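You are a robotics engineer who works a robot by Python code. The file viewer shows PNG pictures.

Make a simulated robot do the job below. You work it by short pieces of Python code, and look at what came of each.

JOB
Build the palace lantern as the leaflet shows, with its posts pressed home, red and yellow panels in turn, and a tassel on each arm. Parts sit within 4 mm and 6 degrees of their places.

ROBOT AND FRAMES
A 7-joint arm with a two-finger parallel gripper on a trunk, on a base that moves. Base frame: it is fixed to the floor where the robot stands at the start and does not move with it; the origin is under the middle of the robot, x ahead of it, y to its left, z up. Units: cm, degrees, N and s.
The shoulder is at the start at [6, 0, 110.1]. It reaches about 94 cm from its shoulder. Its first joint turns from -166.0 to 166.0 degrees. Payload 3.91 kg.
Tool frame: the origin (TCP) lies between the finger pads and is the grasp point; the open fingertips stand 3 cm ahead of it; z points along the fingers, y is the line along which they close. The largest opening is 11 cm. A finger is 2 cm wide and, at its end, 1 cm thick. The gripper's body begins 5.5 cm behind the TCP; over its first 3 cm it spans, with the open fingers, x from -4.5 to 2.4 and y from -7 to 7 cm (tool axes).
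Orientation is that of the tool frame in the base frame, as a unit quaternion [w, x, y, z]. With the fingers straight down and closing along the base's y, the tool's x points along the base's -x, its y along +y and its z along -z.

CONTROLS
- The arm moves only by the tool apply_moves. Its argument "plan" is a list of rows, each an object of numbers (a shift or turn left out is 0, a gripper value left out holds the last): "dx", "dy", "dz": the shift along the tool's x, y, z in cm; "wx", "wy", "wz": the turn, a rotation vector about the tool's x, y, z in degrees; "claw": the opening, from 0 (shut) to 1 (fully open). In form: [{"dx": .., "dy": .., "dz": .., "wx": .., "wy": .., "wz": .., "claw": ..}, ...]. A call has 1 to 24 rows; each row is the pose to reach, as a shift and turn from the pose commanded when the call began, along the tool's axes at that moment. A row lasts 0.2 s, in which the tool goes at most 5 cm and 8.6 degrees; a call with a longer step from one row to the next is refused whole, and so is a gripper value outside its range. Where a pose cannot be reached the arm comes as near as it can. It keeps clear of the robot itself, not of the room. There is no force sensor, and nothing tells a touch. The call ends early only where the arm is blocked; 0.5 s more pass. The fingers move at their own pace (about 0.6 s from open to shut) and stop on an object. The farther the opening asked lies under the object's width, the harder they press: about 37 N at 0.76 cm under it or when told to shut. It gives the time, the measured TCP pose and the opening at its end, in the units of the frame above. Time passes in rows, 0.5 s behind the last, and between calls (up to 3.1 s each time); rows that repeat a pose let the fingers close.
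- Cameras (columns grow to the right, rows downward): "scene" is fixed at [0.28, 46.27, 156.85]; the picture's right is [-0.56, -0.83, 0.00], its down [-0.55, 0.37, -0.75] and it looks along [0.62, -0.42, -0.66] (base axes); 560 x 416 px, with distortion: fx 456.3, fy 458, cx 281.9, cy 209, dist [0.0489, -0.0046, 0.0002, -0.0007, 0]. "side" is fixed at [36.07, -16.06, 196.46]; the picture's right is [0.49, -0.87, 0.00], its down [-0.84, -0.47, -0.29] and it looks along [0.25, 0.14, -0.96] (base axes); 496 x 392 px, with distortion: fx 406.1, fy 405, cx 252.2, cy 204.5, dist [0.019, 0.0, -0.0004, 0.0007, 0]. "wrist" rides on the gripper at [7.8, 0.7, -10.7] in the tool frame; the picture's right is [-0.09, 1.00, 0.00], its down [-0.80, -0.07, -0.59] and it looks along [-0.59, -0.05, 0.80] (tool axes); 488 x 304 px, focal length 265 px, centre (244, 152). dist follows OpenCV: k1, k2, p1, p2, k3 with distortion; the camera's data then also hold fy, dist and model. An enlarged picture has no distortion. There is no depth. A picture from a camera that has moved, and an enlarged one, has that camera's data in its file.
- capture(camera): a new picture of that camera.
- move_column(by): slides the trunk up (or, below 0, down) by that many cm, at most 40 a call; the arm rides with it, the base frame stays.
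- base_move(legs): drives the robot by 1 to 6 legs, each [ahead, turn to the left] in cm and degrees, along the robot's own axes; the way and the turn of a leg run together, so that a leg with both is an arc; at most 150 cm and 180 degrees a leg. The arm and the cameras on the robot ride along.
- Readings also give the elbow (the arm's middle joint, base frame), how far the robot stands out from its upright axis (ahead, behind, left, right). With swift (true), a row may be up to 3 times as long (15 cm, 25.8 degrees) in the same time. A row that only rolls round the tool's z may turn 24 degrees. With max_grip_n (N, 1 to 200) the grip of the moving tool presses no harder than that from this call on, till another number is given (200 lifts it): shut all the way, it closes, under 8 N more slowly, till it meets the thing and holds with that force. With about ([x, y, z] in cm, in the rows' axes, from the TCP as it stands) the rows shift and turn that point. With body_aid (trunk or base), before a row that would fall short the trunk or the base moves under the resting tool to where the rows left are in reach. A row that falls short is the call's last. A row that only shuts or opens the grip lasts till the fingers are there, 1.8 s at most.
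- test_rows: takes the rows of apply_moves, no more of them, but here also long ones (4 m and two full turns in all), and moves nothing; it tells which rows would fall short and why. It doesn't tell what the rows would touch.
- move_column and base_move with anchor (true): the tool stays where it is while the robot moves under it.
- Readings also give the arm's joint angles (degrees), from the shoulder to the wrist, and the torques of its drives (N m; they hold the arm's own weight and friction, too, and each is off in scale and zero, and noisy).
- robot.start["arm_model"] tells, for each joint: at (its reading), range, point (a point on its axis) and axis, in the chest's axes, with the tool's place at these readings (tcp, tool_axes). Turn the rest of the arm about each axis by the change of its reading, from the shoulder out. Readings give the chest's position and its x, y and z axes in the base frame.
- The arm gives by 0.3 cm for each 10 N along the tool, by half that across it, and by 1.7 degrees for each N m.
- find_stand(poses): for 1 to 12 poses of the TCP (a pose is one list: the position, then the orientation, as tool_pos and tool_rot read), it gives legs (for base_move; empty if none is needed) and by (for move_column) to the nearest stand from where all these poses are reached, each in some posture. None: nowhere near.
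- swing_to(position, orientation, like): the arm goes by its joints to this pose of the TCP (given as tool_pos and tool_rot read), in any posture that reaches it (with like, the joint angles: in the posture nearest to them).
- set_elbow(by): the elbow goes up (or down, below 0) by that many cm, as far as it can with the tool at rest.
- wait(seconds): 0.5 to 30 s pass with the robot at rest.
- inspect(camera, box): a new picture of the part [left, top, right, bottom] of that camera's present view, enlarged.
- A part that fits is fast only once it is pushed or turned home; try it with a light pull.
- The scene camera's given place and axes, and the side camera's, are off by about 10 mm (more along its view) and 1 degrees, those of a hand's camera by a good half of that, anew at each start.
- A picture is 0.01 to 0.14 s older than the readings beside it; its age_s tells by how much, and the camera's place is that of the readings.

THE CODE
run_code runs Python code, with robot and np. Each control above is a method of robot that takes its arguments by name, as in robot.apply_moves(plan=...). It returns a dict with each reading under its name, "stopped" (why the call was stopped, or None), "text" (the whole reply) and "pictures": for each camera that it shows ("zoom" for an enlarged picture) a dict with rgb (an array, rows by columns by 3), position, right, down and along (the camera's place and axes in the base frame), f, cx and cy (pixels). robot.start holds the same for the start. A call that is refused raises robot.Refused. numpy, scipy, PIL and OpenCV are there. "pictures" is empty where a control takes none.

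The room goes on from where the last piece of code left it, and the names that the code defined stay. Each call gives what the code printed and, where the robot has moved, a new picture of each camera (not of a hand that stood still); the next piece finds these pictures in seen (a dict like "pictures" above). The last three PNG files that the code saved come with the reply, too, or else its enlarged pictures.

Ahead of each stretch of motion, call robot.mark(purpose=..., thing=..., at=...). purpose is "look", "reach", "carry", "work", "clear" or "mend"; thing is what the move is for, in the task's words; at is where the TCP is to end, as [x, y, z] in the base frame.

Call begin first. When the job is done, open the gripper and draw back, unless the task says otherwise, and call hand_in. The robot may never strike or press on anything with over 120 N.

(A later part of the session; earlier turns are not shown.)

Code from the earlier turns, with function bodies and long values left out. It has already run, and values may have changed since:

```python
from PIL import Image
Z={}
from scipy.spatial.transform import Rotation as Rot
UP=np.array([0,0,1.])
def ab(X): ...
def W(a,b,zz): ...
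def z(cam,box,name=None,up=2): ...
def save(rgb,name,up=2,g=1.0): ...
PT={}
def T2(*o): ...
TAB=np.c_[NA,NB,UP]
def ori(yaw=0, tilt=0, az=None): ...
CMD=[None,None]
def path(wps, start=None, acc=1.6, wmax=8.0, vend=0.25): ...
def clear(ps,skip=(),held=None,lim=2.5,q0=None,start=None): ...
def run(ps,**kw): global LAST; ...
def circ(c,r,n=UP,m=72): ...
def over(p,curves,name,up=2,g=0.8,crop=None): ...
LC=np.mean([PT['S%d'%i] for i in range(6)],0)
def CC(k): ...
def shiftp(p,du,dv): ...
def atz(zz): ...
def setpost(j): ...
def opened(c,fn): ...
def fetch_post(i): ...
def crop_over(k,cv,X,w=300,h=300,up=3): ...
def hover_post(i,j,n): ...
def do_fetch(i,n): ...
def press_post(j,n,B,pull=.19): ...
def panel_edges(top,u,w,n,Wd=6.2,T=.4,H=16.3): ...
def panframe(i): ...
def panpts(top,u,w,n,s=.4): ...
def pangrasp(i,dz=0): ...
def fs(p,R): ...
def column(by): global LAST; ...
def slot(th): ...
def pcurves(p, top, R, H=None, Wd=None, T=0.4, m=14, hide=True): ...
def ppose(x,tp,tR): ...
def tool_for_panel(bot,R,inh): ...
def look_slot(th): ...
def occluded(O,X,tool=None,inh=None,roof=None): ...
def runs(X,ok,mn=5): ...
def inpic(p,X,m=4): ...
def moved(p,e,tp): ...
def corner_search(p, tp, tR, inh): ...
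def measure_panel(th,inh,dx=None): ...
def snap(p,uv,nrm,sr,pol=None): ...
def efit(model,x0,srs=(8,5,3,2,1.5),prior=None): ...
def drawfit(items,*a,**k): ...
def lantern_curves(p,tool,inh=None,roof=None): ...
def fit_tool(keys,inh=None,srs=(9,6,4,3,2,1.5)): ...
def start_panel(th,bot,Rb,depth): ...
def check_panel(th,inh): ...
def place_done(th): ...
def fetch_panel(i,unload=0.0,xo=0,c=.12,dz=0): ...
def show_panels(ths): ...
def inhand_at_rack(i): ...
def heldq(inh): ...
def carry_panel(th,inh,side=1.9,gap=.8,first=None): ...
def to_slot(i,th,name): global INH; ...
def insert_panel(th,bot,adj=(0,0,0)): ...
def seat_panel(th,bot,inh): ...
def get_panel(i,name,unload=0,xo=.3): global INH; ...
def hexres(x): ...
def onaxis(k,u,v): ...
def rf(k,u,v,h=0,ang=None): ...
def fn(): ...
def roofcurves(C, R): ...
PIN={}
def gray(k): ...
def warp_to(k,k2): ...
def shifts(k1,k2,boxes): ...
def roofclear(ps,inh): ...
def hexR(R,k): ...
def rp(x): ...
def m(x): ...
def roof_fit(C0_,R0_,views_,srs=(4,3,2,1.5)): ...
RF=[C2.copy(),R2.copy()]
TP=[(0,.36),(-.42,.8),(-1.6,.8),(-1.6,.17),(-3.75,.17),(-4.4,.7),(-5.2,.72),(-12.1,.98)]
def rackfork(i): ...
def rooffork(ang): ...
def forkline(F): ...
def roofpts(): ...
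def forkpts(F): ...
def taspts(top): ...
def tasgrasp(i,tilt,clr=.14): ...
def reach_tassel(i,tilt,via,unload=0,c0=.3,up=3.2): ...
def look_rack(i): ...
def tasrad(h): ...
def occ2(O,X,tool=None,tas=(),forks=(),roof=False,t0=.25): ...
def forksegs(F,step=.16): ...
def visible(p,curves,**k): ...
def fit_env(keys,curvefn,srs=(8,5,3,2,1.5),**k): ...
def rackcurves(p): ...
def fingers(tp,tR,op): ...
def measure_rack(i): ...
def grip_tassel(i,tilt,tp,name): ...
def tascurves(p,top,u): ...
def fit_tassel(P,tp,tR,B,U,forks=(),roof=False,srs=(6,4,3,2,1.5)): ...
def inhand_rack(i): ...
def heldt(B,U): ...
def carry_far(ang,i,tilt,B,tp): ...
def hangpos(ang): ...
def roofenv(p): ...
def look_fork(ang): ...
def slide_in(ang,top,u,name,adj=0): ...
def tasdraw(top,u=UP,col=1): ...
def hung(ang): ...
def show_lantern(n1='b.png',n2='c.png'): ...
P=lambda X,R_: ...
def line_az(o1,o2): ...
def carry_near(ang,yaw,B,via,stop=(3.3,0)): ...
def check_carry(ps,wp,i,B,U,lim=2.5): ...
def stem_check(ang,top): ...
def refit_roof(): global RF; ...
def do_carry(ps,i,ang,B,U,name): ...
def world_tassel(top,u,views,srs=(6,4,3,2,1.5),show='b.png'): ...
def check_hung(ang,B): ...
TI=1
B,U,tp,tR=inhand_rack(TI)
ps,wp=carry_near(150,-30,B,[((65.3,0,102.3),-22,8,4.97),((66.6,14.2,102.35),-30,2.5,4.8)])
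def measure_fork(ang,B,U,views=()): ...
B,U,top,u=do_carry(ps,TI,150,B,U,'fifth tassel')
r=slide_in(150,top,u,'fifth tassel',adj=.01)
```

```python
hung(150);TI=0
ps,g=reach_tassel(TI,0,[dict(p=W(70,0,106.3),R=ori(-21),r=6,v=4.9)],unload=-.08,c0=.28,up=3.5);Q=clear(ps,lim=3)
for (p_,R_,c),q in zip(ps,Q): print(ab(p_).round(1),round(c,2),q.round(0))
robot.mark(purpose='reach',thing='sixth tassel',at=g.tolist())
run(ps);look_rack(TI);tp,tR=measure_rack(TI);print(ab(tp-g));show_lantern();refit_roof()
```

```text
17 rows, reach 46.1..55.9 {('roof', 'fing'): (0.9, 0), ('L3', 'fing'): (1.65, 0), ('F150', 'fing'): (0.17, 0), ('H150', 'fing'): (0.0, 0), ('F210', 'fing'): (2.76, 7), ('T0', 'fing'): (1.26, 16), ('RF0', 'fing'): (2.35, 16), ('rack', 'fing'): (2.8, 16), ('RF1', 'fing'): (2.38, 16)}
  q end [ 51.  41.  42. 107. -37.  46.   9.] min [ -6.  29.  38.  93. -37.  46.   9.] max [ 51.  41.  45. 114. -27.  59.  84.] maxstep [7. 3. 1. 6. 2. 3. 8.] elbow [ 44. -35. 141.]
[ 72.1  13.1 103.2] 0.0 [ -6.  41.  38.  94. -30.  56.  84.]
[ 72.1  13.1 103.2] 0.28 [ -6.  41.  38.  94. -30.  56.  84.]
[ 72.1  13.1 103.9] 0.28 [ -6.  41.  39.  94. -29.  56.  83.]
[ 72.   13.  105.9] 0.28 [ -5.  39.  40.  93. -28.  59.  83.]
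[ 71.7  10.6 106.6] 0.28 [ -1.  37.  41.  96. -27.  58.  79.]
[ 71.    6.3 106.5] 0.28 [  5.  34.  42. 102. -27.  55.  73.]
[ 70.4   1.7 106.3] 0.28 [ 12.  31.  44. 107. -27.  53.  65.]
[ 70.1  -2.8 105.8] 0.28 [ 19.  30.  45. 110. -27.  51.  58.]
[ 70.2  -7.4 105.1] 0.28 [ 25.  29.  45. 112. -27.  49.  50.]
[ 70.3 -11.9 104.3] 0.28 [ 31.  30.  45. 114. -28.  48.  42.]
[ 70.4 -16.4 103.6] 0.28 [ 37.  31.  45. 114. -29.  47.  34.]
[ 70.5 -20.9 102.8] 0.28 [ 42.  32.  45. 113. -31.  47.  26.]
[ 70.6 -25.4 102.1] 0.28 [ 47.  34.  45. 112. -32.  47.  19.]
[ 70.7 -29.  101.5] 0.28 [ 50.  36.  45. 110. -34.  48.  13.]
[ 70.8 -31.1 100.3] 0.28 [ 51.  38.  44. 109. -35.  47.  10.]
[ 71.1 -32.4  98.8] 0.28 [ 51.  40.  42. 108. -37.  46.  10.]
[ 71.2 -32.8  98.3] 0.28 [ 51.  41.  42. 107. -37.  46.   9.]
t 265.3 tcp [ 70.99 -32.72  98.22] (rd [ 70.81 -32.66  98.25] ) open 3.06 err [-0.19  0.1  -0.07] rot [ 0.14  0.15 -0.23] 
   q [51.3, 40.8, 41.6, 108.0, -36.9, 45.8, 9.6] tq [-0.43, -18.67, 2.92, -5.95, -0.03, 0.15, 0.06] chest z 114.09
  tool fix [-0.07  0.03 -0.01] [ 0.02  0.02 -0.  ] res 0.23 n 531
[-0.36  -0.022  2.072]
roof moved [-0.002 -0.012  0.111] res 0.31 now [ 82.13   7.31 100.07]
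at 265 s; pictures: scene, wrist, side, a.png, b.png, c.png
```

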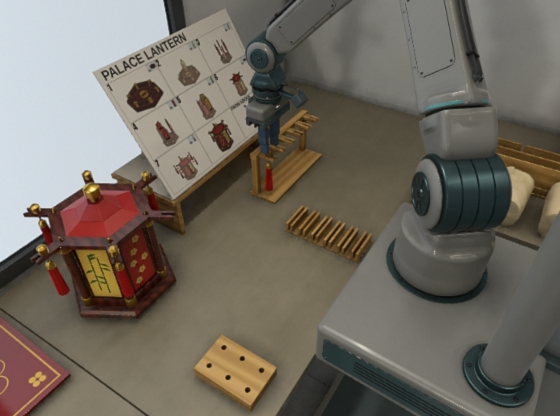

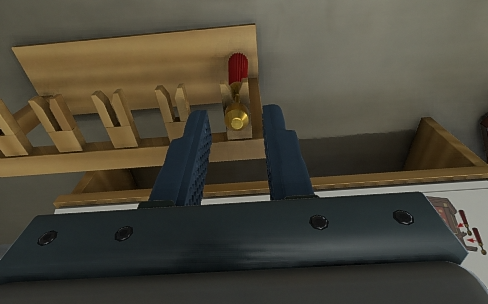

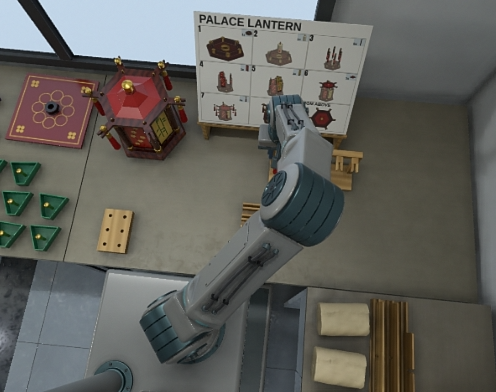

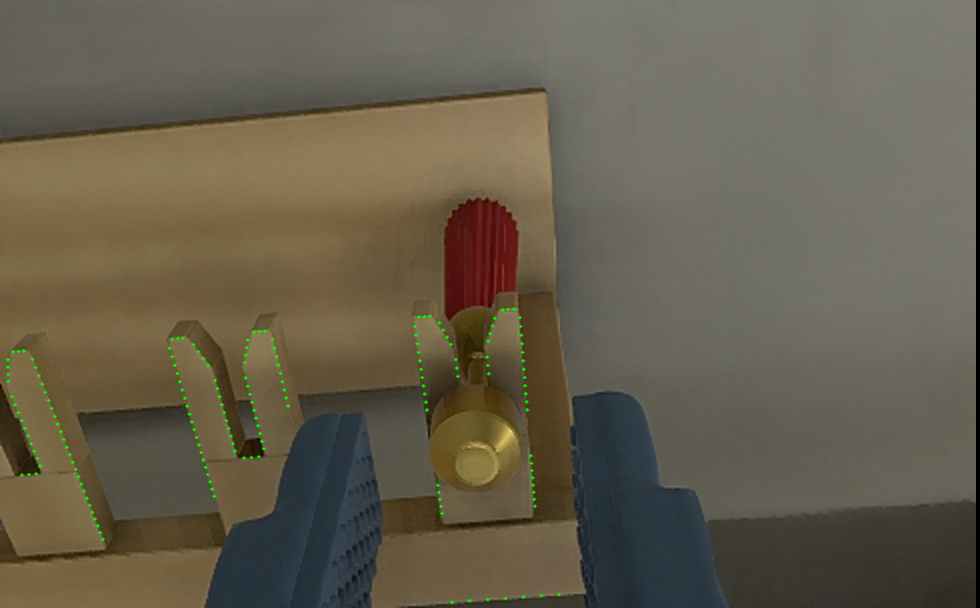

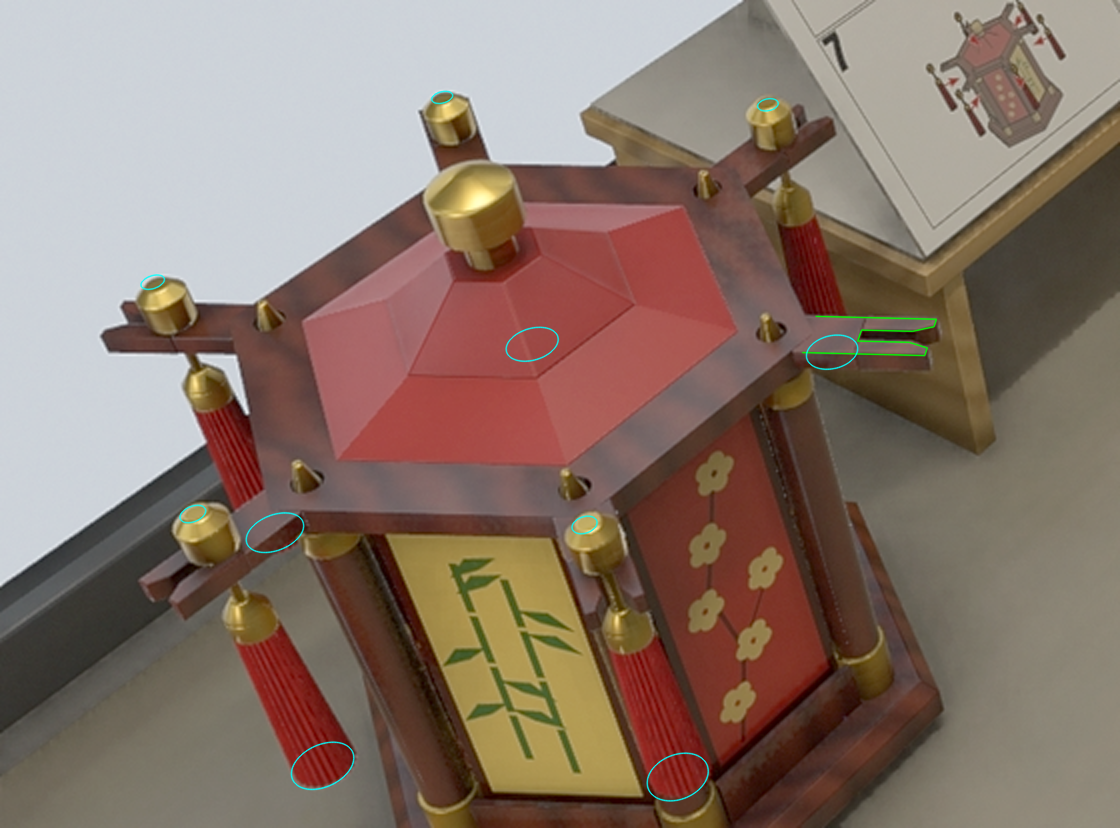

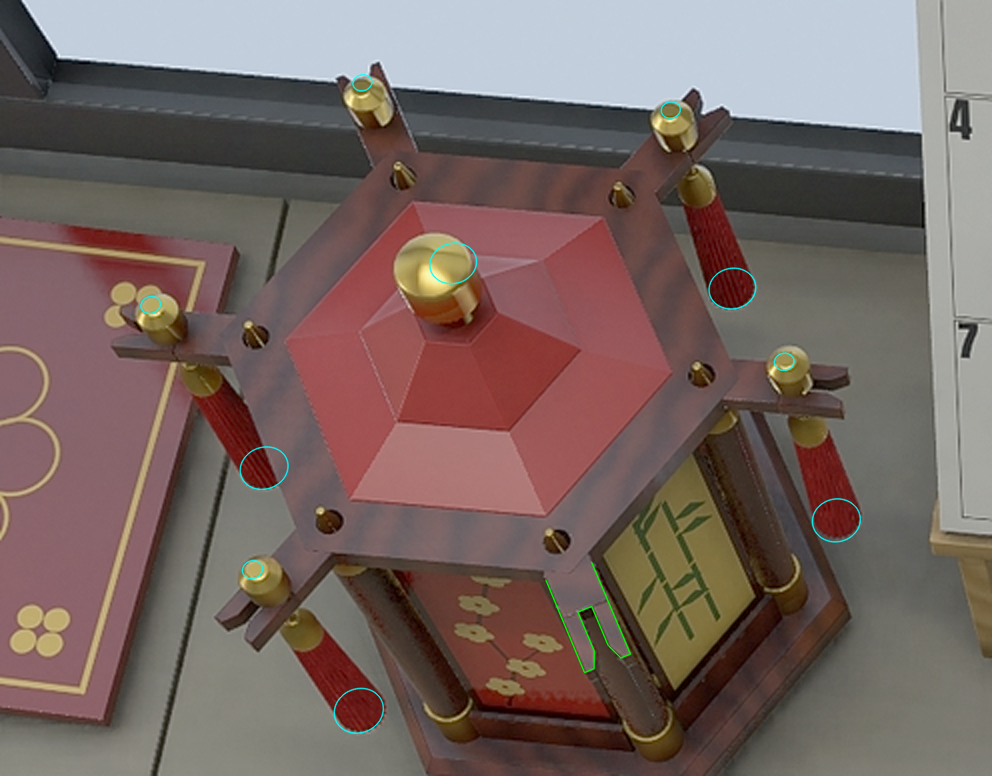

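```python
r,tp,tR=grip_tassel(TI,0,tp-UP*.04,'sixth tassel');assert 1.3<r['opening']<1.6
B,U,tp,tR=inhand_rack(TI)
ps,wp=carry_near(210,30,B,[((66.3,-12,101.8),24,6,4.97),((67.4,-1.6,102.35),30,2,4.6)]);check_carry(ps,wp,TI,B,U,3)
```

```text
t 266.9 tcp [ 71.07 -32.67  95.91] (rd [ 71.25 -32.56  96.  ] ) open 1.46 err [-0.47  0.13 -0.35] rot [ 0.12  0.23 -0.3 ] 
   q [49.4, 43.1, 39.4, 107.7, -38.6, 43.7, 11.0] tq [-0.49, -18.42, 3.24, -5.85, 0.04, 0.12, 0.06] chest z 114.09
  tool fix [ 0.2  -0.    0.07] [ 0.02  0.01 -0.  ] res 0.22 n 425
  tool-g [-0.01 -0.   -0.16]
  tool fix [ 0.2  -0.    0.07] [ 0.02  0.01 -0.  ] res 0.22 n 425
  from rack [-0.012 -0.004  1.367]
  in hand [-0.083  0.065  1.366] change [0.07 0.07 0.   0.4  0.09] lean [0.1 0.4] res 0.28
12 rows, reach 41.5..48.8 {('rack', 'fing'): (2.14, 0), ('rack', 'held'): (1.96, 0), ('RF1', 'fing'): (2.32, 0), ('RF1', 'held'): (2.69, 0), ('F210', 'fing'): (0.67, 11), ('F210', 'held'): (0.59, 11)}
  q end [ 21.  36.  53. 111. -37.  52.  20.] min [ 21.  30.  40. 109. -38.  39.  10.] max [ 54.  42.  55. 123. -35.  52.  20.] maxstep [6. 3. 4. 5. 1. 2. 4.] elbow [ 49. -21. 143.]
66 rows, reach 41.5..49.1 {('rack', 'fing'): (1.79, 0), ('rack', 'held'): (1.63, 0), ('RF1', 'fing'): (2.29, 0), ('RF1', 'held'): (2.67, 3), ('F210', 'fing'): (0.67, 65), ('F210', 'held'): (0.59, 65)}
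  q end [ 21.  36.  53. 111. -37.  52.  20.] min [ 21.  30.  40. 108. -38.  39.  10.] max [ 54.  42.  55. 123. -35.  52.  20.] maxstep [1. 1. 1. 1. 0. 1. 1.] elbow [ 49. -21. 143.]
[ 70.9 -32.7  95.3] [ 50.  42.  40. 109. -38.  44.  10.]
[ 68.7 -32.7  95.4] [ 52.  40.  40. 113. -38.  42.  10.]
[ 66.5 -31.9  95.7] [ 54.  37.  41. 117. -38.  39.  11.]
[ 66.  -27.8  96.9] [ 51.  34.  42. 121. -37.  39.  15.]
[ 65.9 -23.1  98.3] [ 48.  31.  46. 123. -35.  40.  16.]
[ 66.1 -18.6  99.7] [ 45.  30.  49. 123. -35.  42.  15.]
[ 66.3 -14.  101.1] [ 41.  30.  53. 123. -35.  44.  14.]
[ 66.6  -9.4 101.9] [ 36.  30.  55. 121. -35.  46.  15.]
[ 67.   -5.1 102.2] [ 29.  32.  55. 118. -35.  48.  18.]
[ 67.5  -2.1 102.3] [ 25.  33.  55. 116. -36.  49.  20.]
[ 68.8  -0.7 102.3] [ 22.  35.  54. 113. -37.  51.  20.]
[ 69.5  -0.2 102.3] [ 21.  36.  53. 111. -37.  52.  20.]
at 267 s; pictures: scene, wrist, side, b.png, a.png
```

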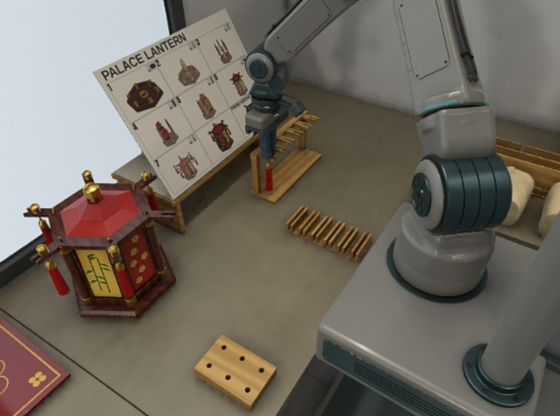

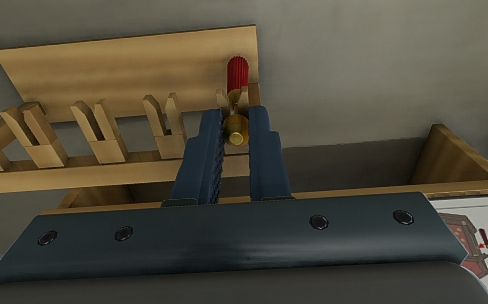

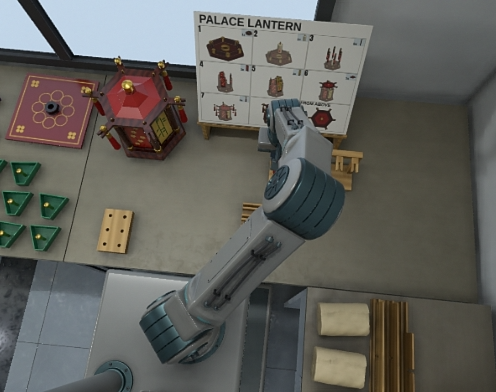

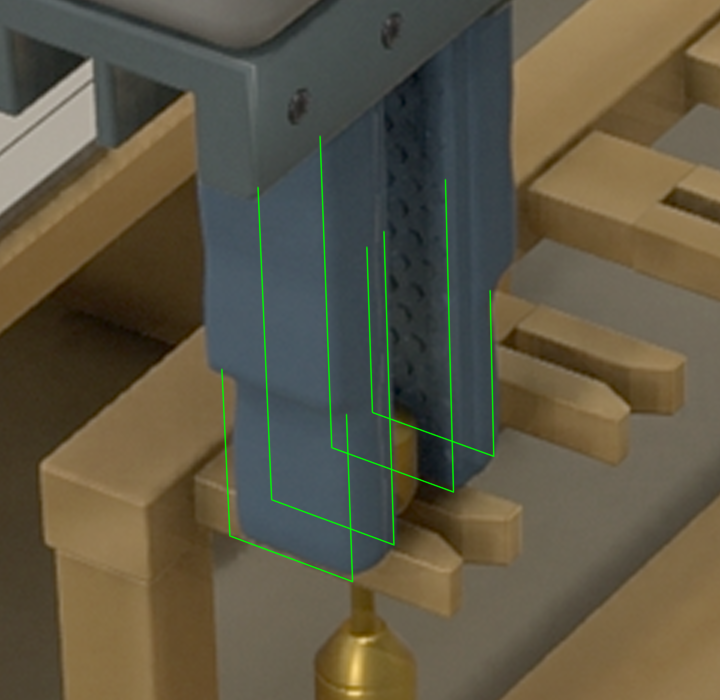

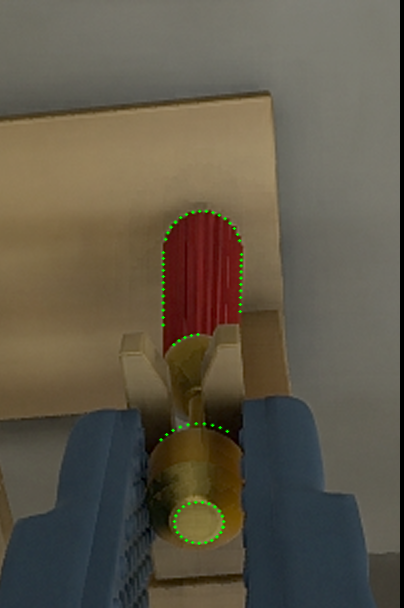

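```python
B[1]=.03;B,U,top,u=do_carry(ps,TI,210,B,U,'sixth tassel')
```

```text
t 269.9 tcp [ 69.13  -0.2  103.55] (rd [ 69.11  -0.13 103.62] ) open 1.46 err [-0.34  0.07 -0.14] rot [ 0.03 -0.14 -0.15] 
   q [21.2, 36.3, 53.8, 111.5, -37.5, 51.4, 21.3] tq [-0.44, -15.65, 3.39, -6.49, 0.12, 0.16, 0.07] chest z 114.11
  tool fix [ 0.04 -0.02  0.02] [-0.   -0.    0.01] res 0.14 n 96
  in hand [-0.083  0.034  1.365] change [-0.    0.    0.   -0.24  0.  ] lean [-0.5  0.1] res 0.26
  stem in fork frame [3.4  0.03] bead over fork 0.59
at 270 s; pictures: scene, wrist, side, a.png, b.png, c.png
```

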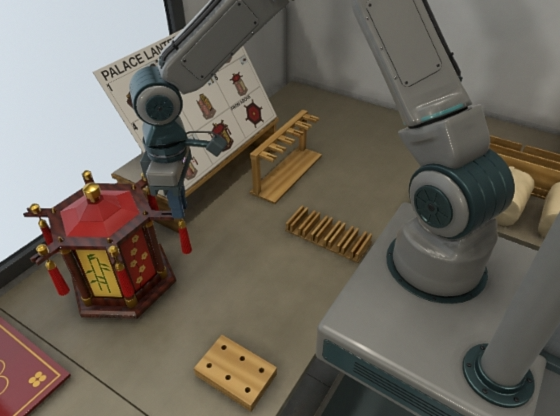

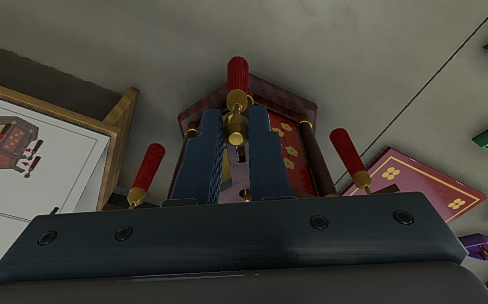

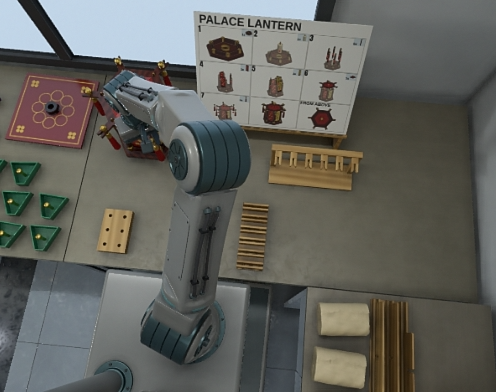

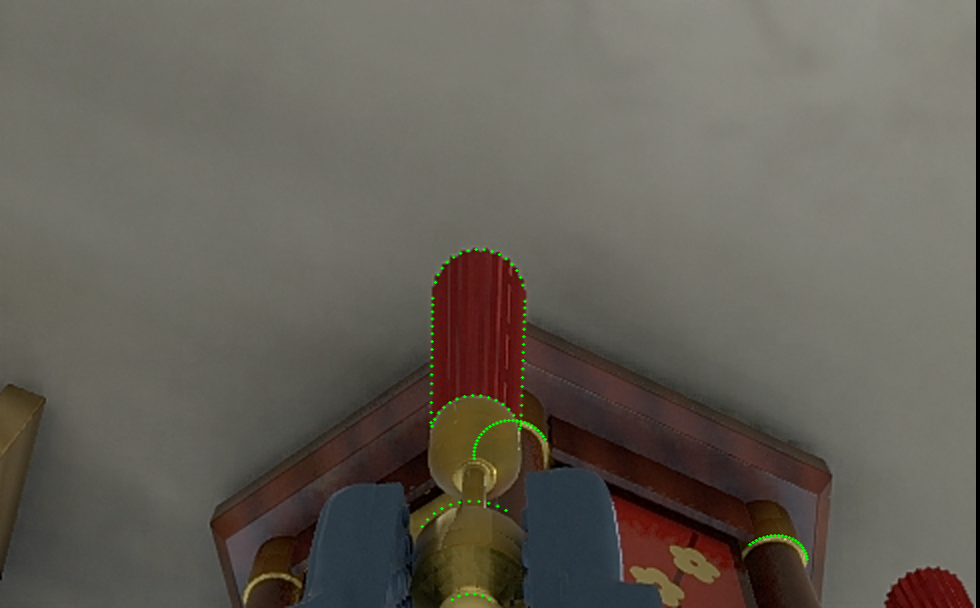

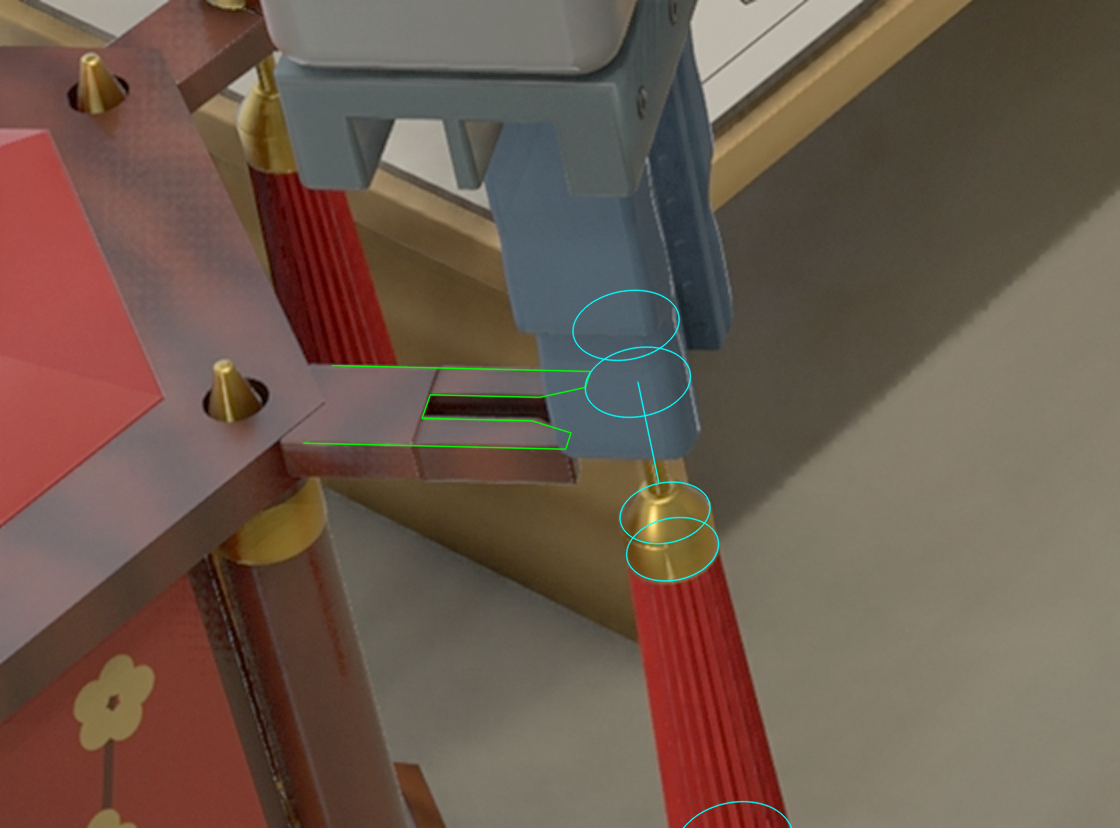

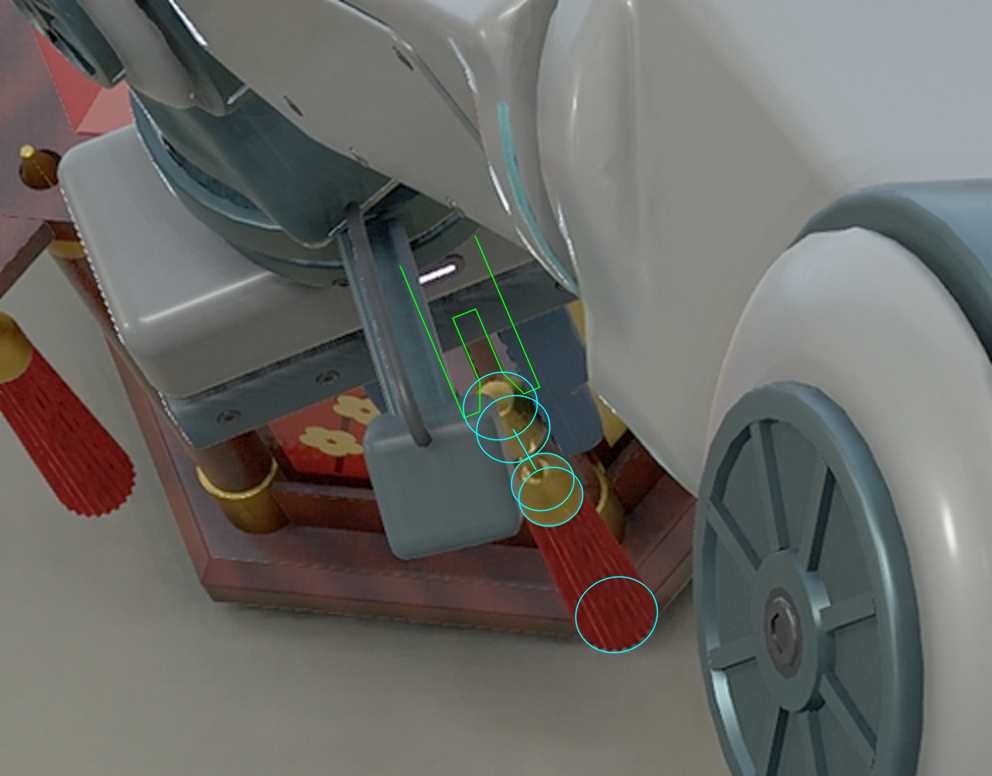

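```python
r=slide_in(210,top-UP*.06,u,'sixth tassel',adj=0);look_fork(210);check_hung(210,B)
```

```text
t 271.2 tcp [ 71.65   1.37 103.  ] (rd [ 71.75   1.4  103.09] ) open 1.46 err [-0.39  0.13 -0.18] rot [ 0.03 -0.29 -0.07] 
   q [17.2, 39.8, 51.7, 105.6, -38.4, 53.7, 21.4] tq [-0.5, -17.58, 3.6, -6.46, -0.02, 0.01, 0.14] chest z 114.12
  tool fix [ 0.07 -0.04  0.  ] [-0.   -0.01  0.01] res 0.22 n 144
  bead off its place (radial, across, up) [-0.   -0.05  0.03]
at 271 s; pictures: scene, wrist, side, b.png, a.png, c.png
```

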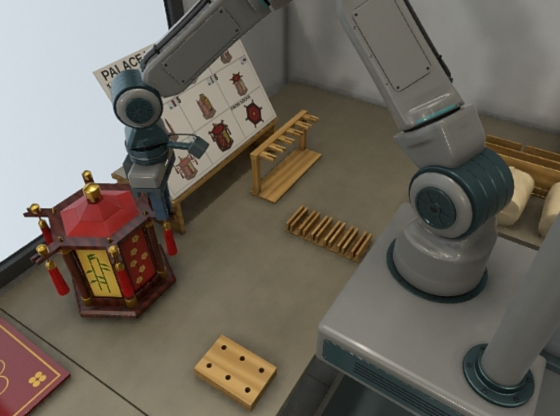

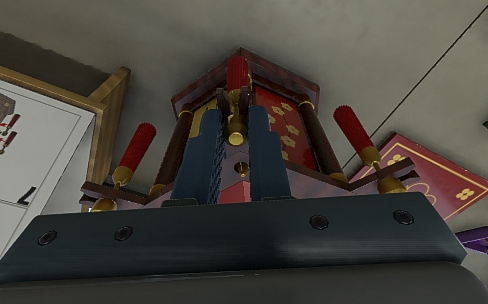

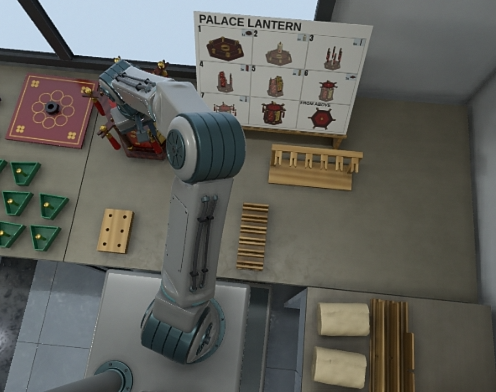

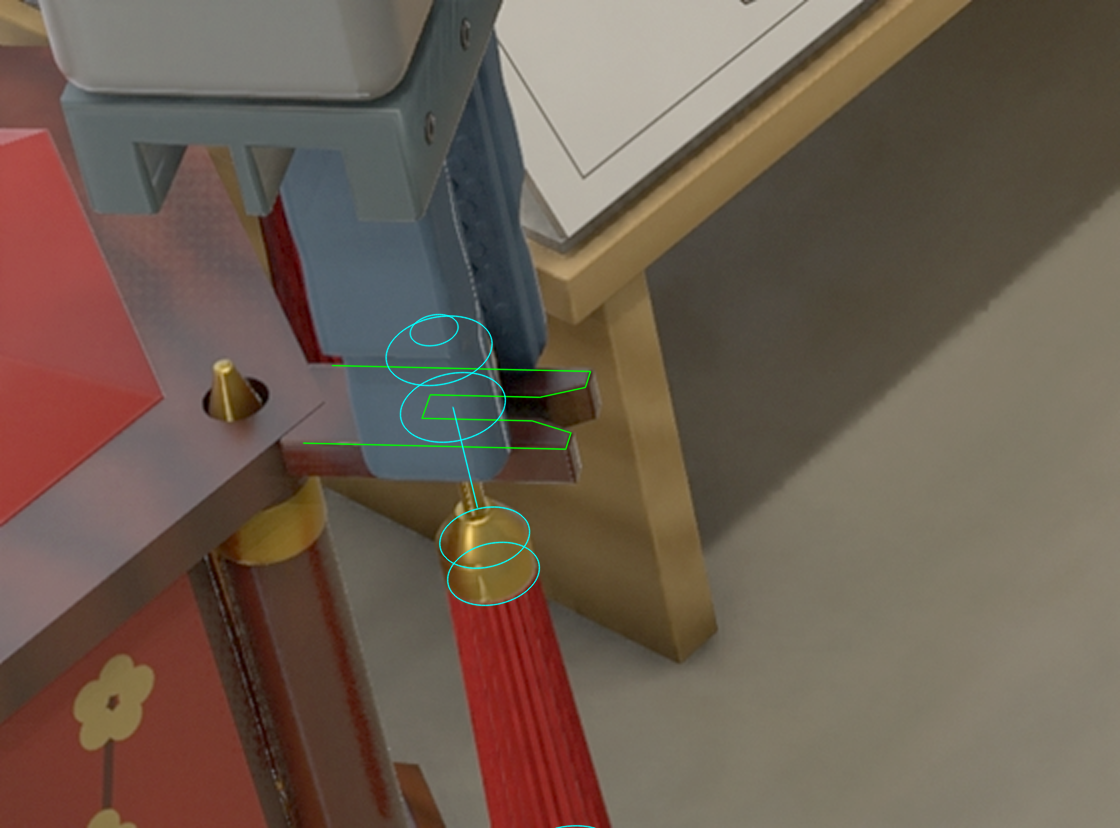

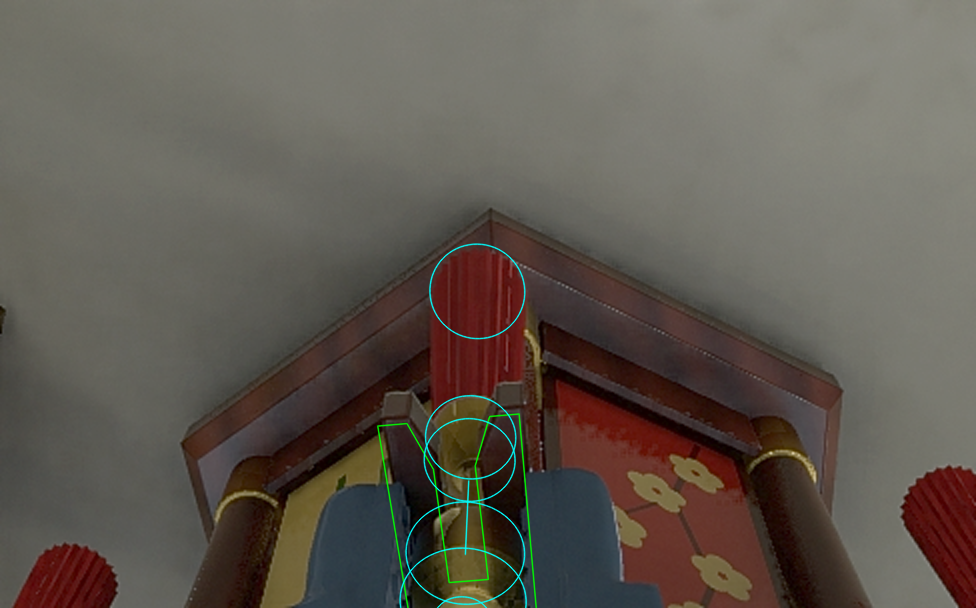

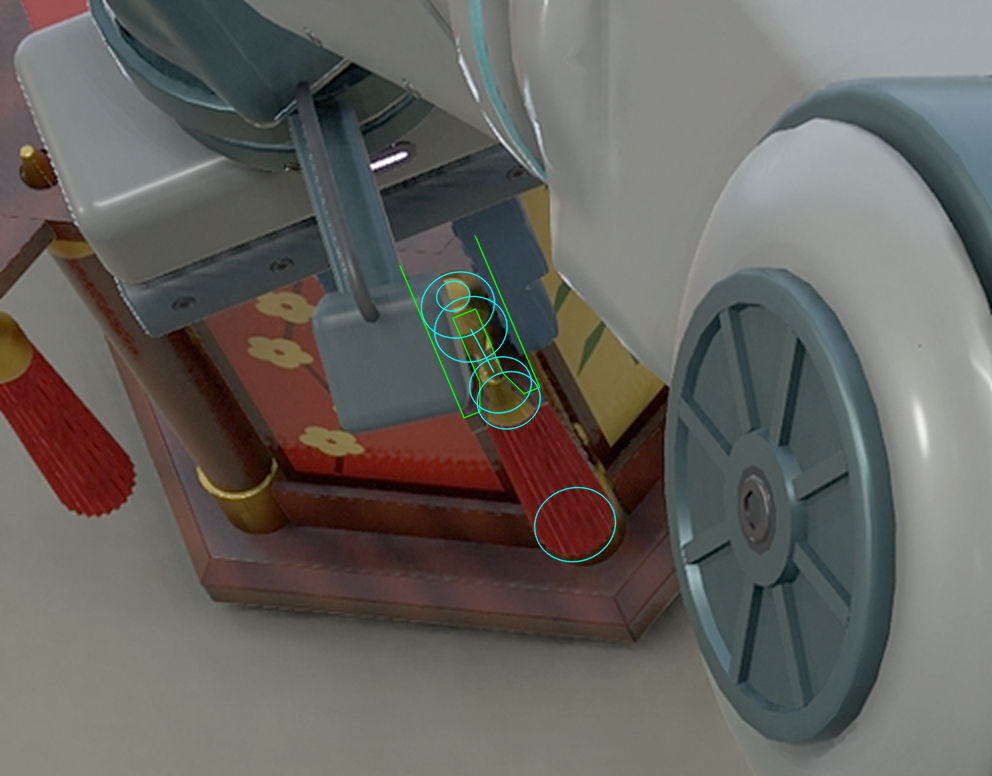

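```python
hung(210);end=W(62,-15,113);s0=CMD[0].copy()
ps=opened(.28,lambda:path([dict(p=s0+UP*3.8,r=1.2,v=3),dict(p=end,R=ori(20),c=1.,v=4.5)],acc=1.2));Q=clear(ps,lim=2.5)
robot.mark(purpose='clear',thing='lantern',at=end.tolist())
run(ps);show_lantern('a.png','b.png');refit_roof()
Z['wf']=z('wrist',[0,0,488,304]);save(Z['wf']['rgb'],'c.png',2,.65)
```

```text
10 rows, reach 41.5..51.0 {('roof', 'fing'): (1.56, 0), ('L2', 'fing'): (2.06, 0), ('F210', 'fing'): (0.38, 0), ('H210', 'fing'): (0.53, 1)}
  q end [ 64.  11.  71. 123. -13.  54.  -6.] min [ 17.  11.  52. 104. -38.  54.  -6.] max [ 64.  40.  71. 123. -13.  58.  21.] maxstep [9. 5. 4. 5. 5. 2. 6.] elbow [ 32. -21. 151.]
t 274.1 tcp [ 61.78 -14.81 112.69] (rd [ 61.68 -14.75 112.76] ) open 10.96 err [-0.22  0.19 -0.31] rot [-0.16 -0.15 -0.18] 
   q [64.0, 11.0, 71.7, 123.8, -13.2, 53.2, -5.5] tq [-1.36, -4.97, 0.27, -7.73, 0.02, 0.19, 0.13] chest z 114.12
roof moved [ 0.007 -0.002  0.055] res 0.37 now [ 82.14   7.3  100.07]
at 274 s; pictures: scene, wrist, side, a.png, b.png, c.png
```

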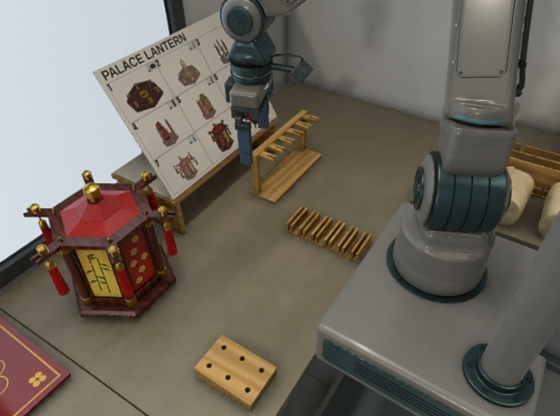

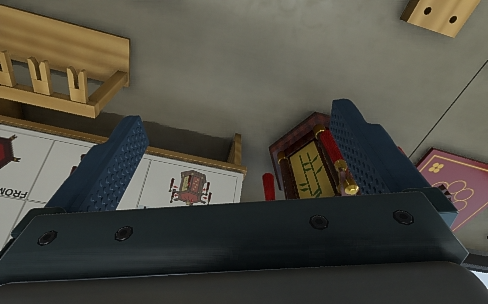

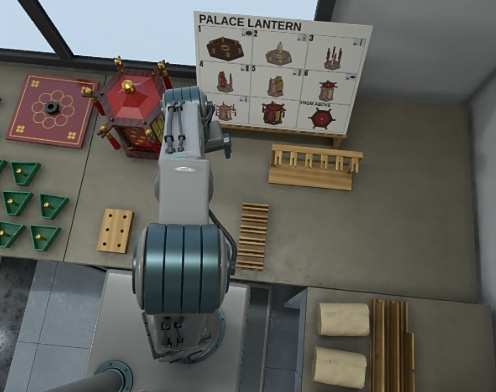

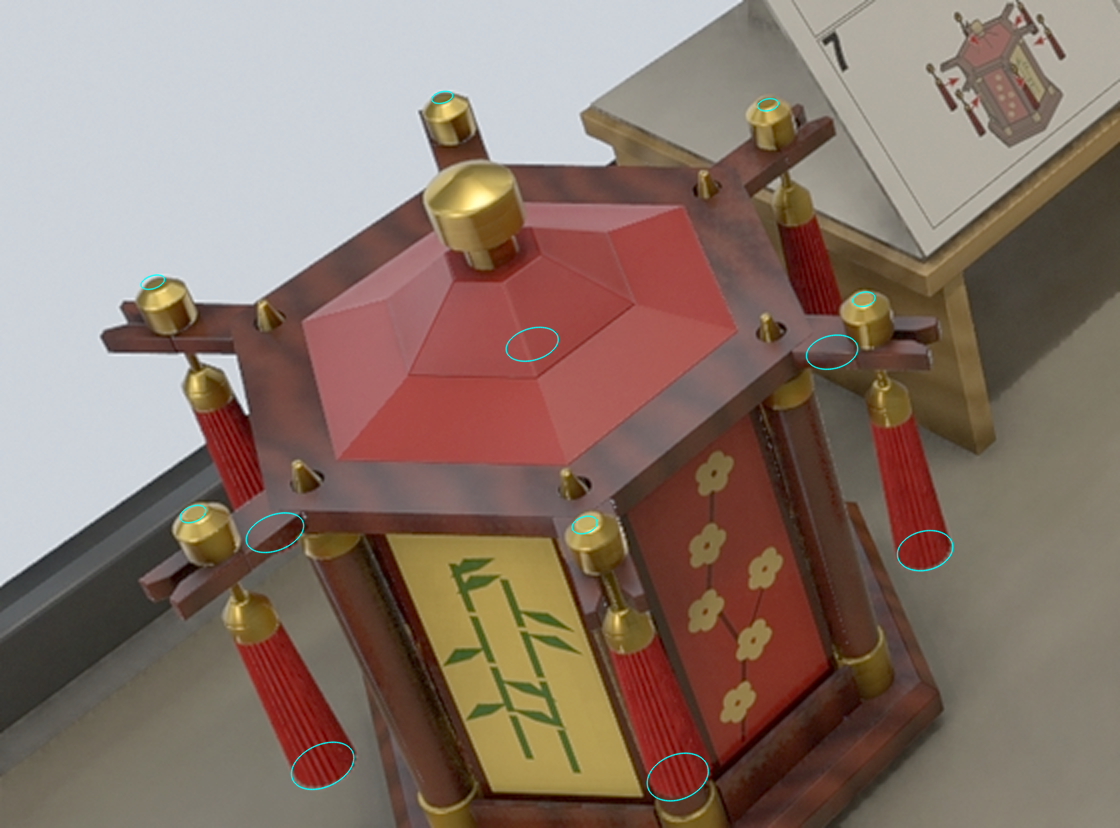

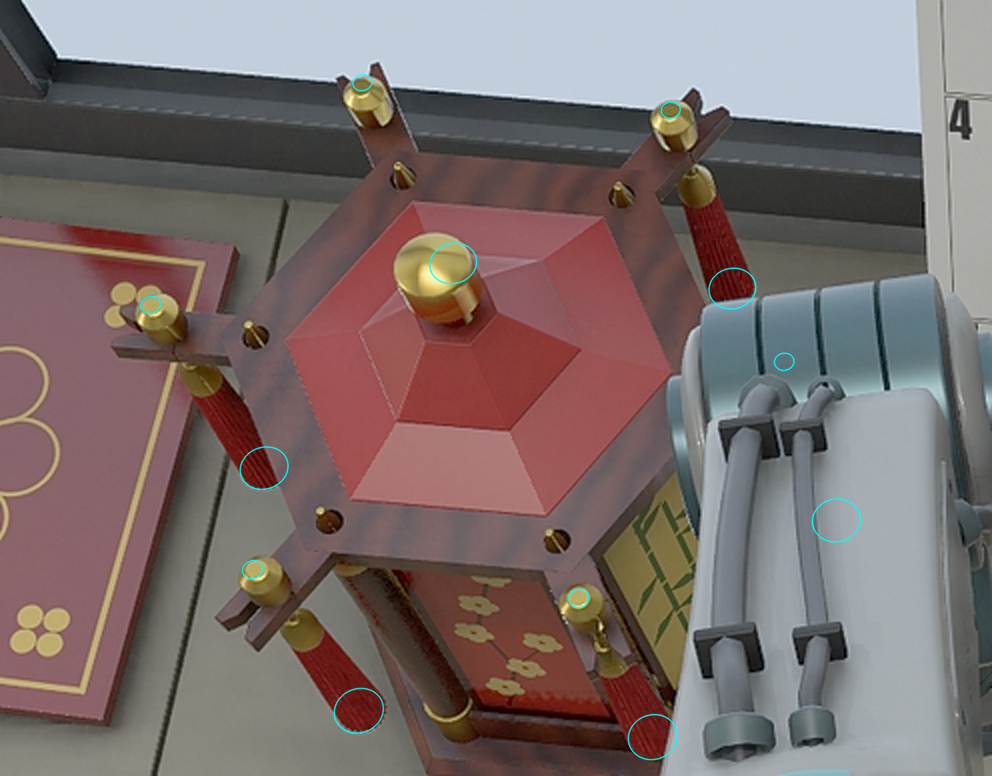

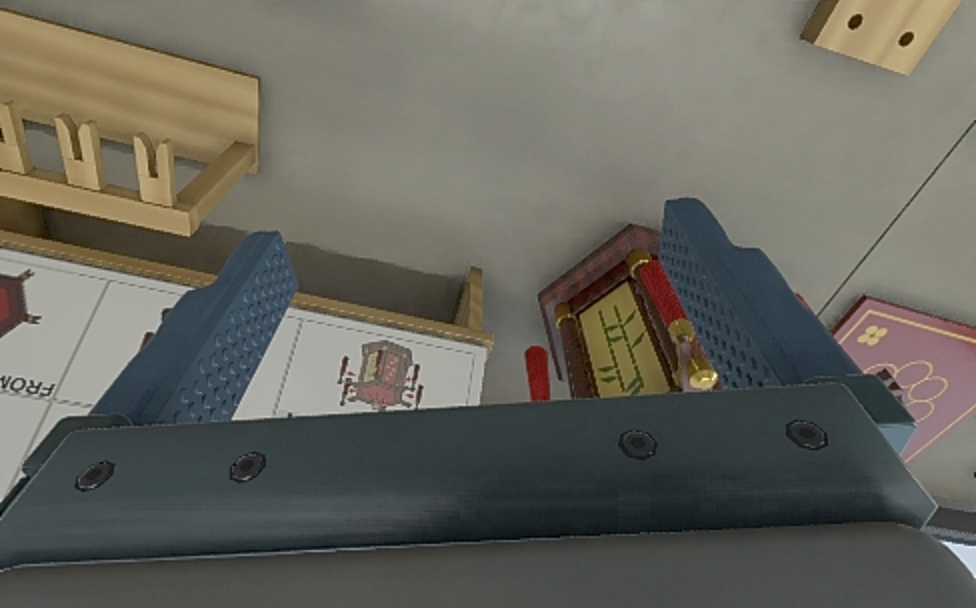

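```python
for j,(s_,d_) in {5:((263,302),(397,166)),4:((297,464),(249,324)),3:((566,470),(323,511)),2:((766,316),(551,532))}.items():
    X,e=T2(('Ls',*s_),('Ld',*d_));print('pin',j,(X-PIN[j]).round(2))
for a,(s_,d_) in {30:((154,284),(361,85)),330:((441,98),(670,110)),90:((195,513),(152,305)),150:((587,522),(255,570)),210:((863,299),(578,598))}.items():
    X,e=T2(('Ls',*s_),('Ld',*d_));print('bead',a,(rooffork(a)[1].T@(W(*X)-hangpos(a))).round(2))
print('roof',ab(RF[0]-LC).round(2),np.degrees(Rot.from_matrix(TAB.T@RF[1]).as_rotvec()).round(2))
S0=robot.start['pictures'];now={c:robot.capture(camera=c)['pictures'][c]['rgb'] for c in('scene','side')}
Image.fromarray(np.hstack([S0['scene']['rgb'],now['scene']])).save('a.png');Image.fromarray(np.hstack([S0['side']['rgb'],now['side']])).save('b.png')
over('Ls',[np.array([W(*PIN[j])]) for j in range(6)]+[(circ(PT['S%d'%j],1.04),1) for j in(2,3,4)],'c.png',2,.65)
```

```text
pin 5 [-0.06  0.01  0.08]
pin 4 [ 0.05 -0.   -0.04]
pin 3 [ 0.03 -0.07 -0.01]
pin 2 [ 0.06 -0.04 -0.03]
bead 30 [-0.07  0.02 -0.  ]
bead 330 [-0.03 -0.03 -0.01]
bead 90 [-0.03 -0.07  0.  ]
bead 150 [-0.03  0.05  0.04]
bead 210 [-0.01 -0.04  0.03]
roof [ 0.   -0.04 15.5 ] [-0.07 -0.07 29.98]
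at 274 s; pictures: a.png, b.png, c.png
```

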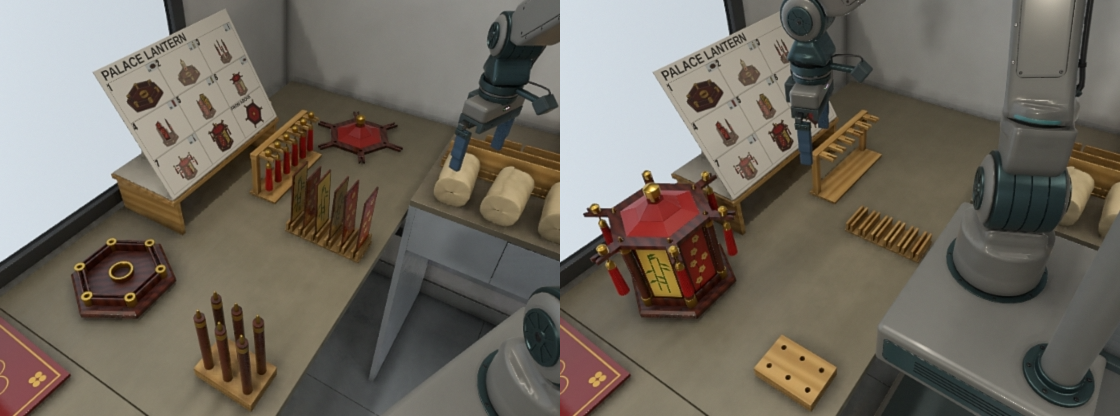

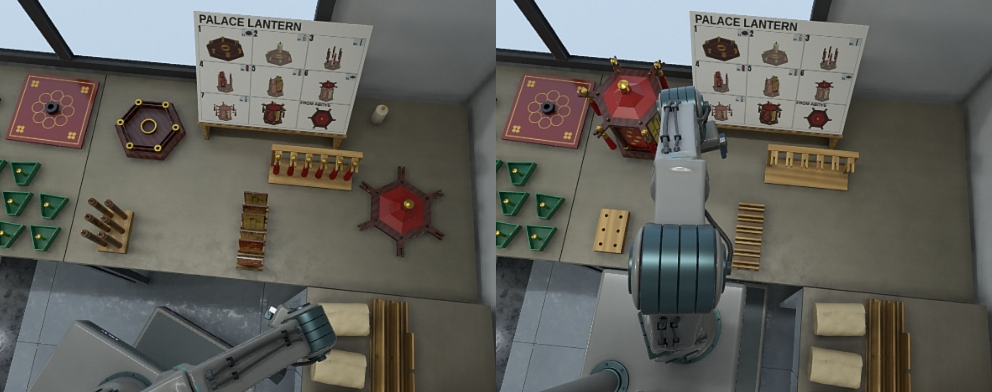

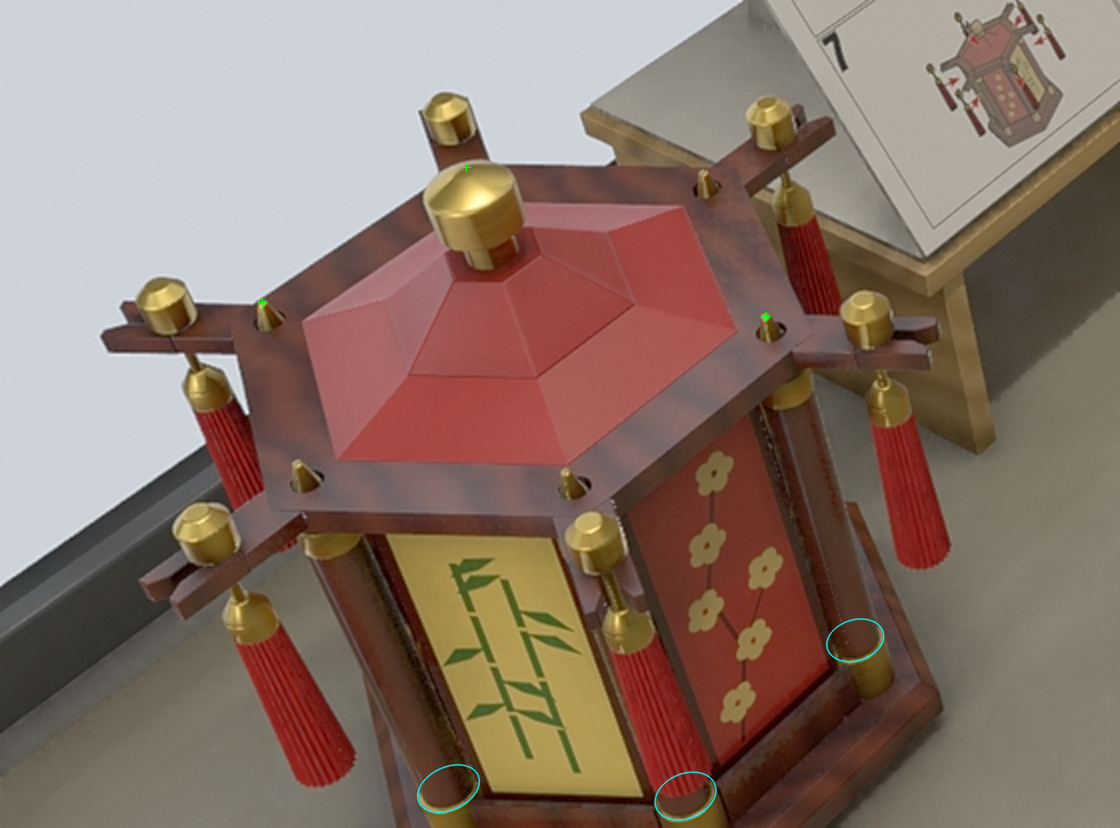

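Request:
hand_in()

```text
Handed in.
```

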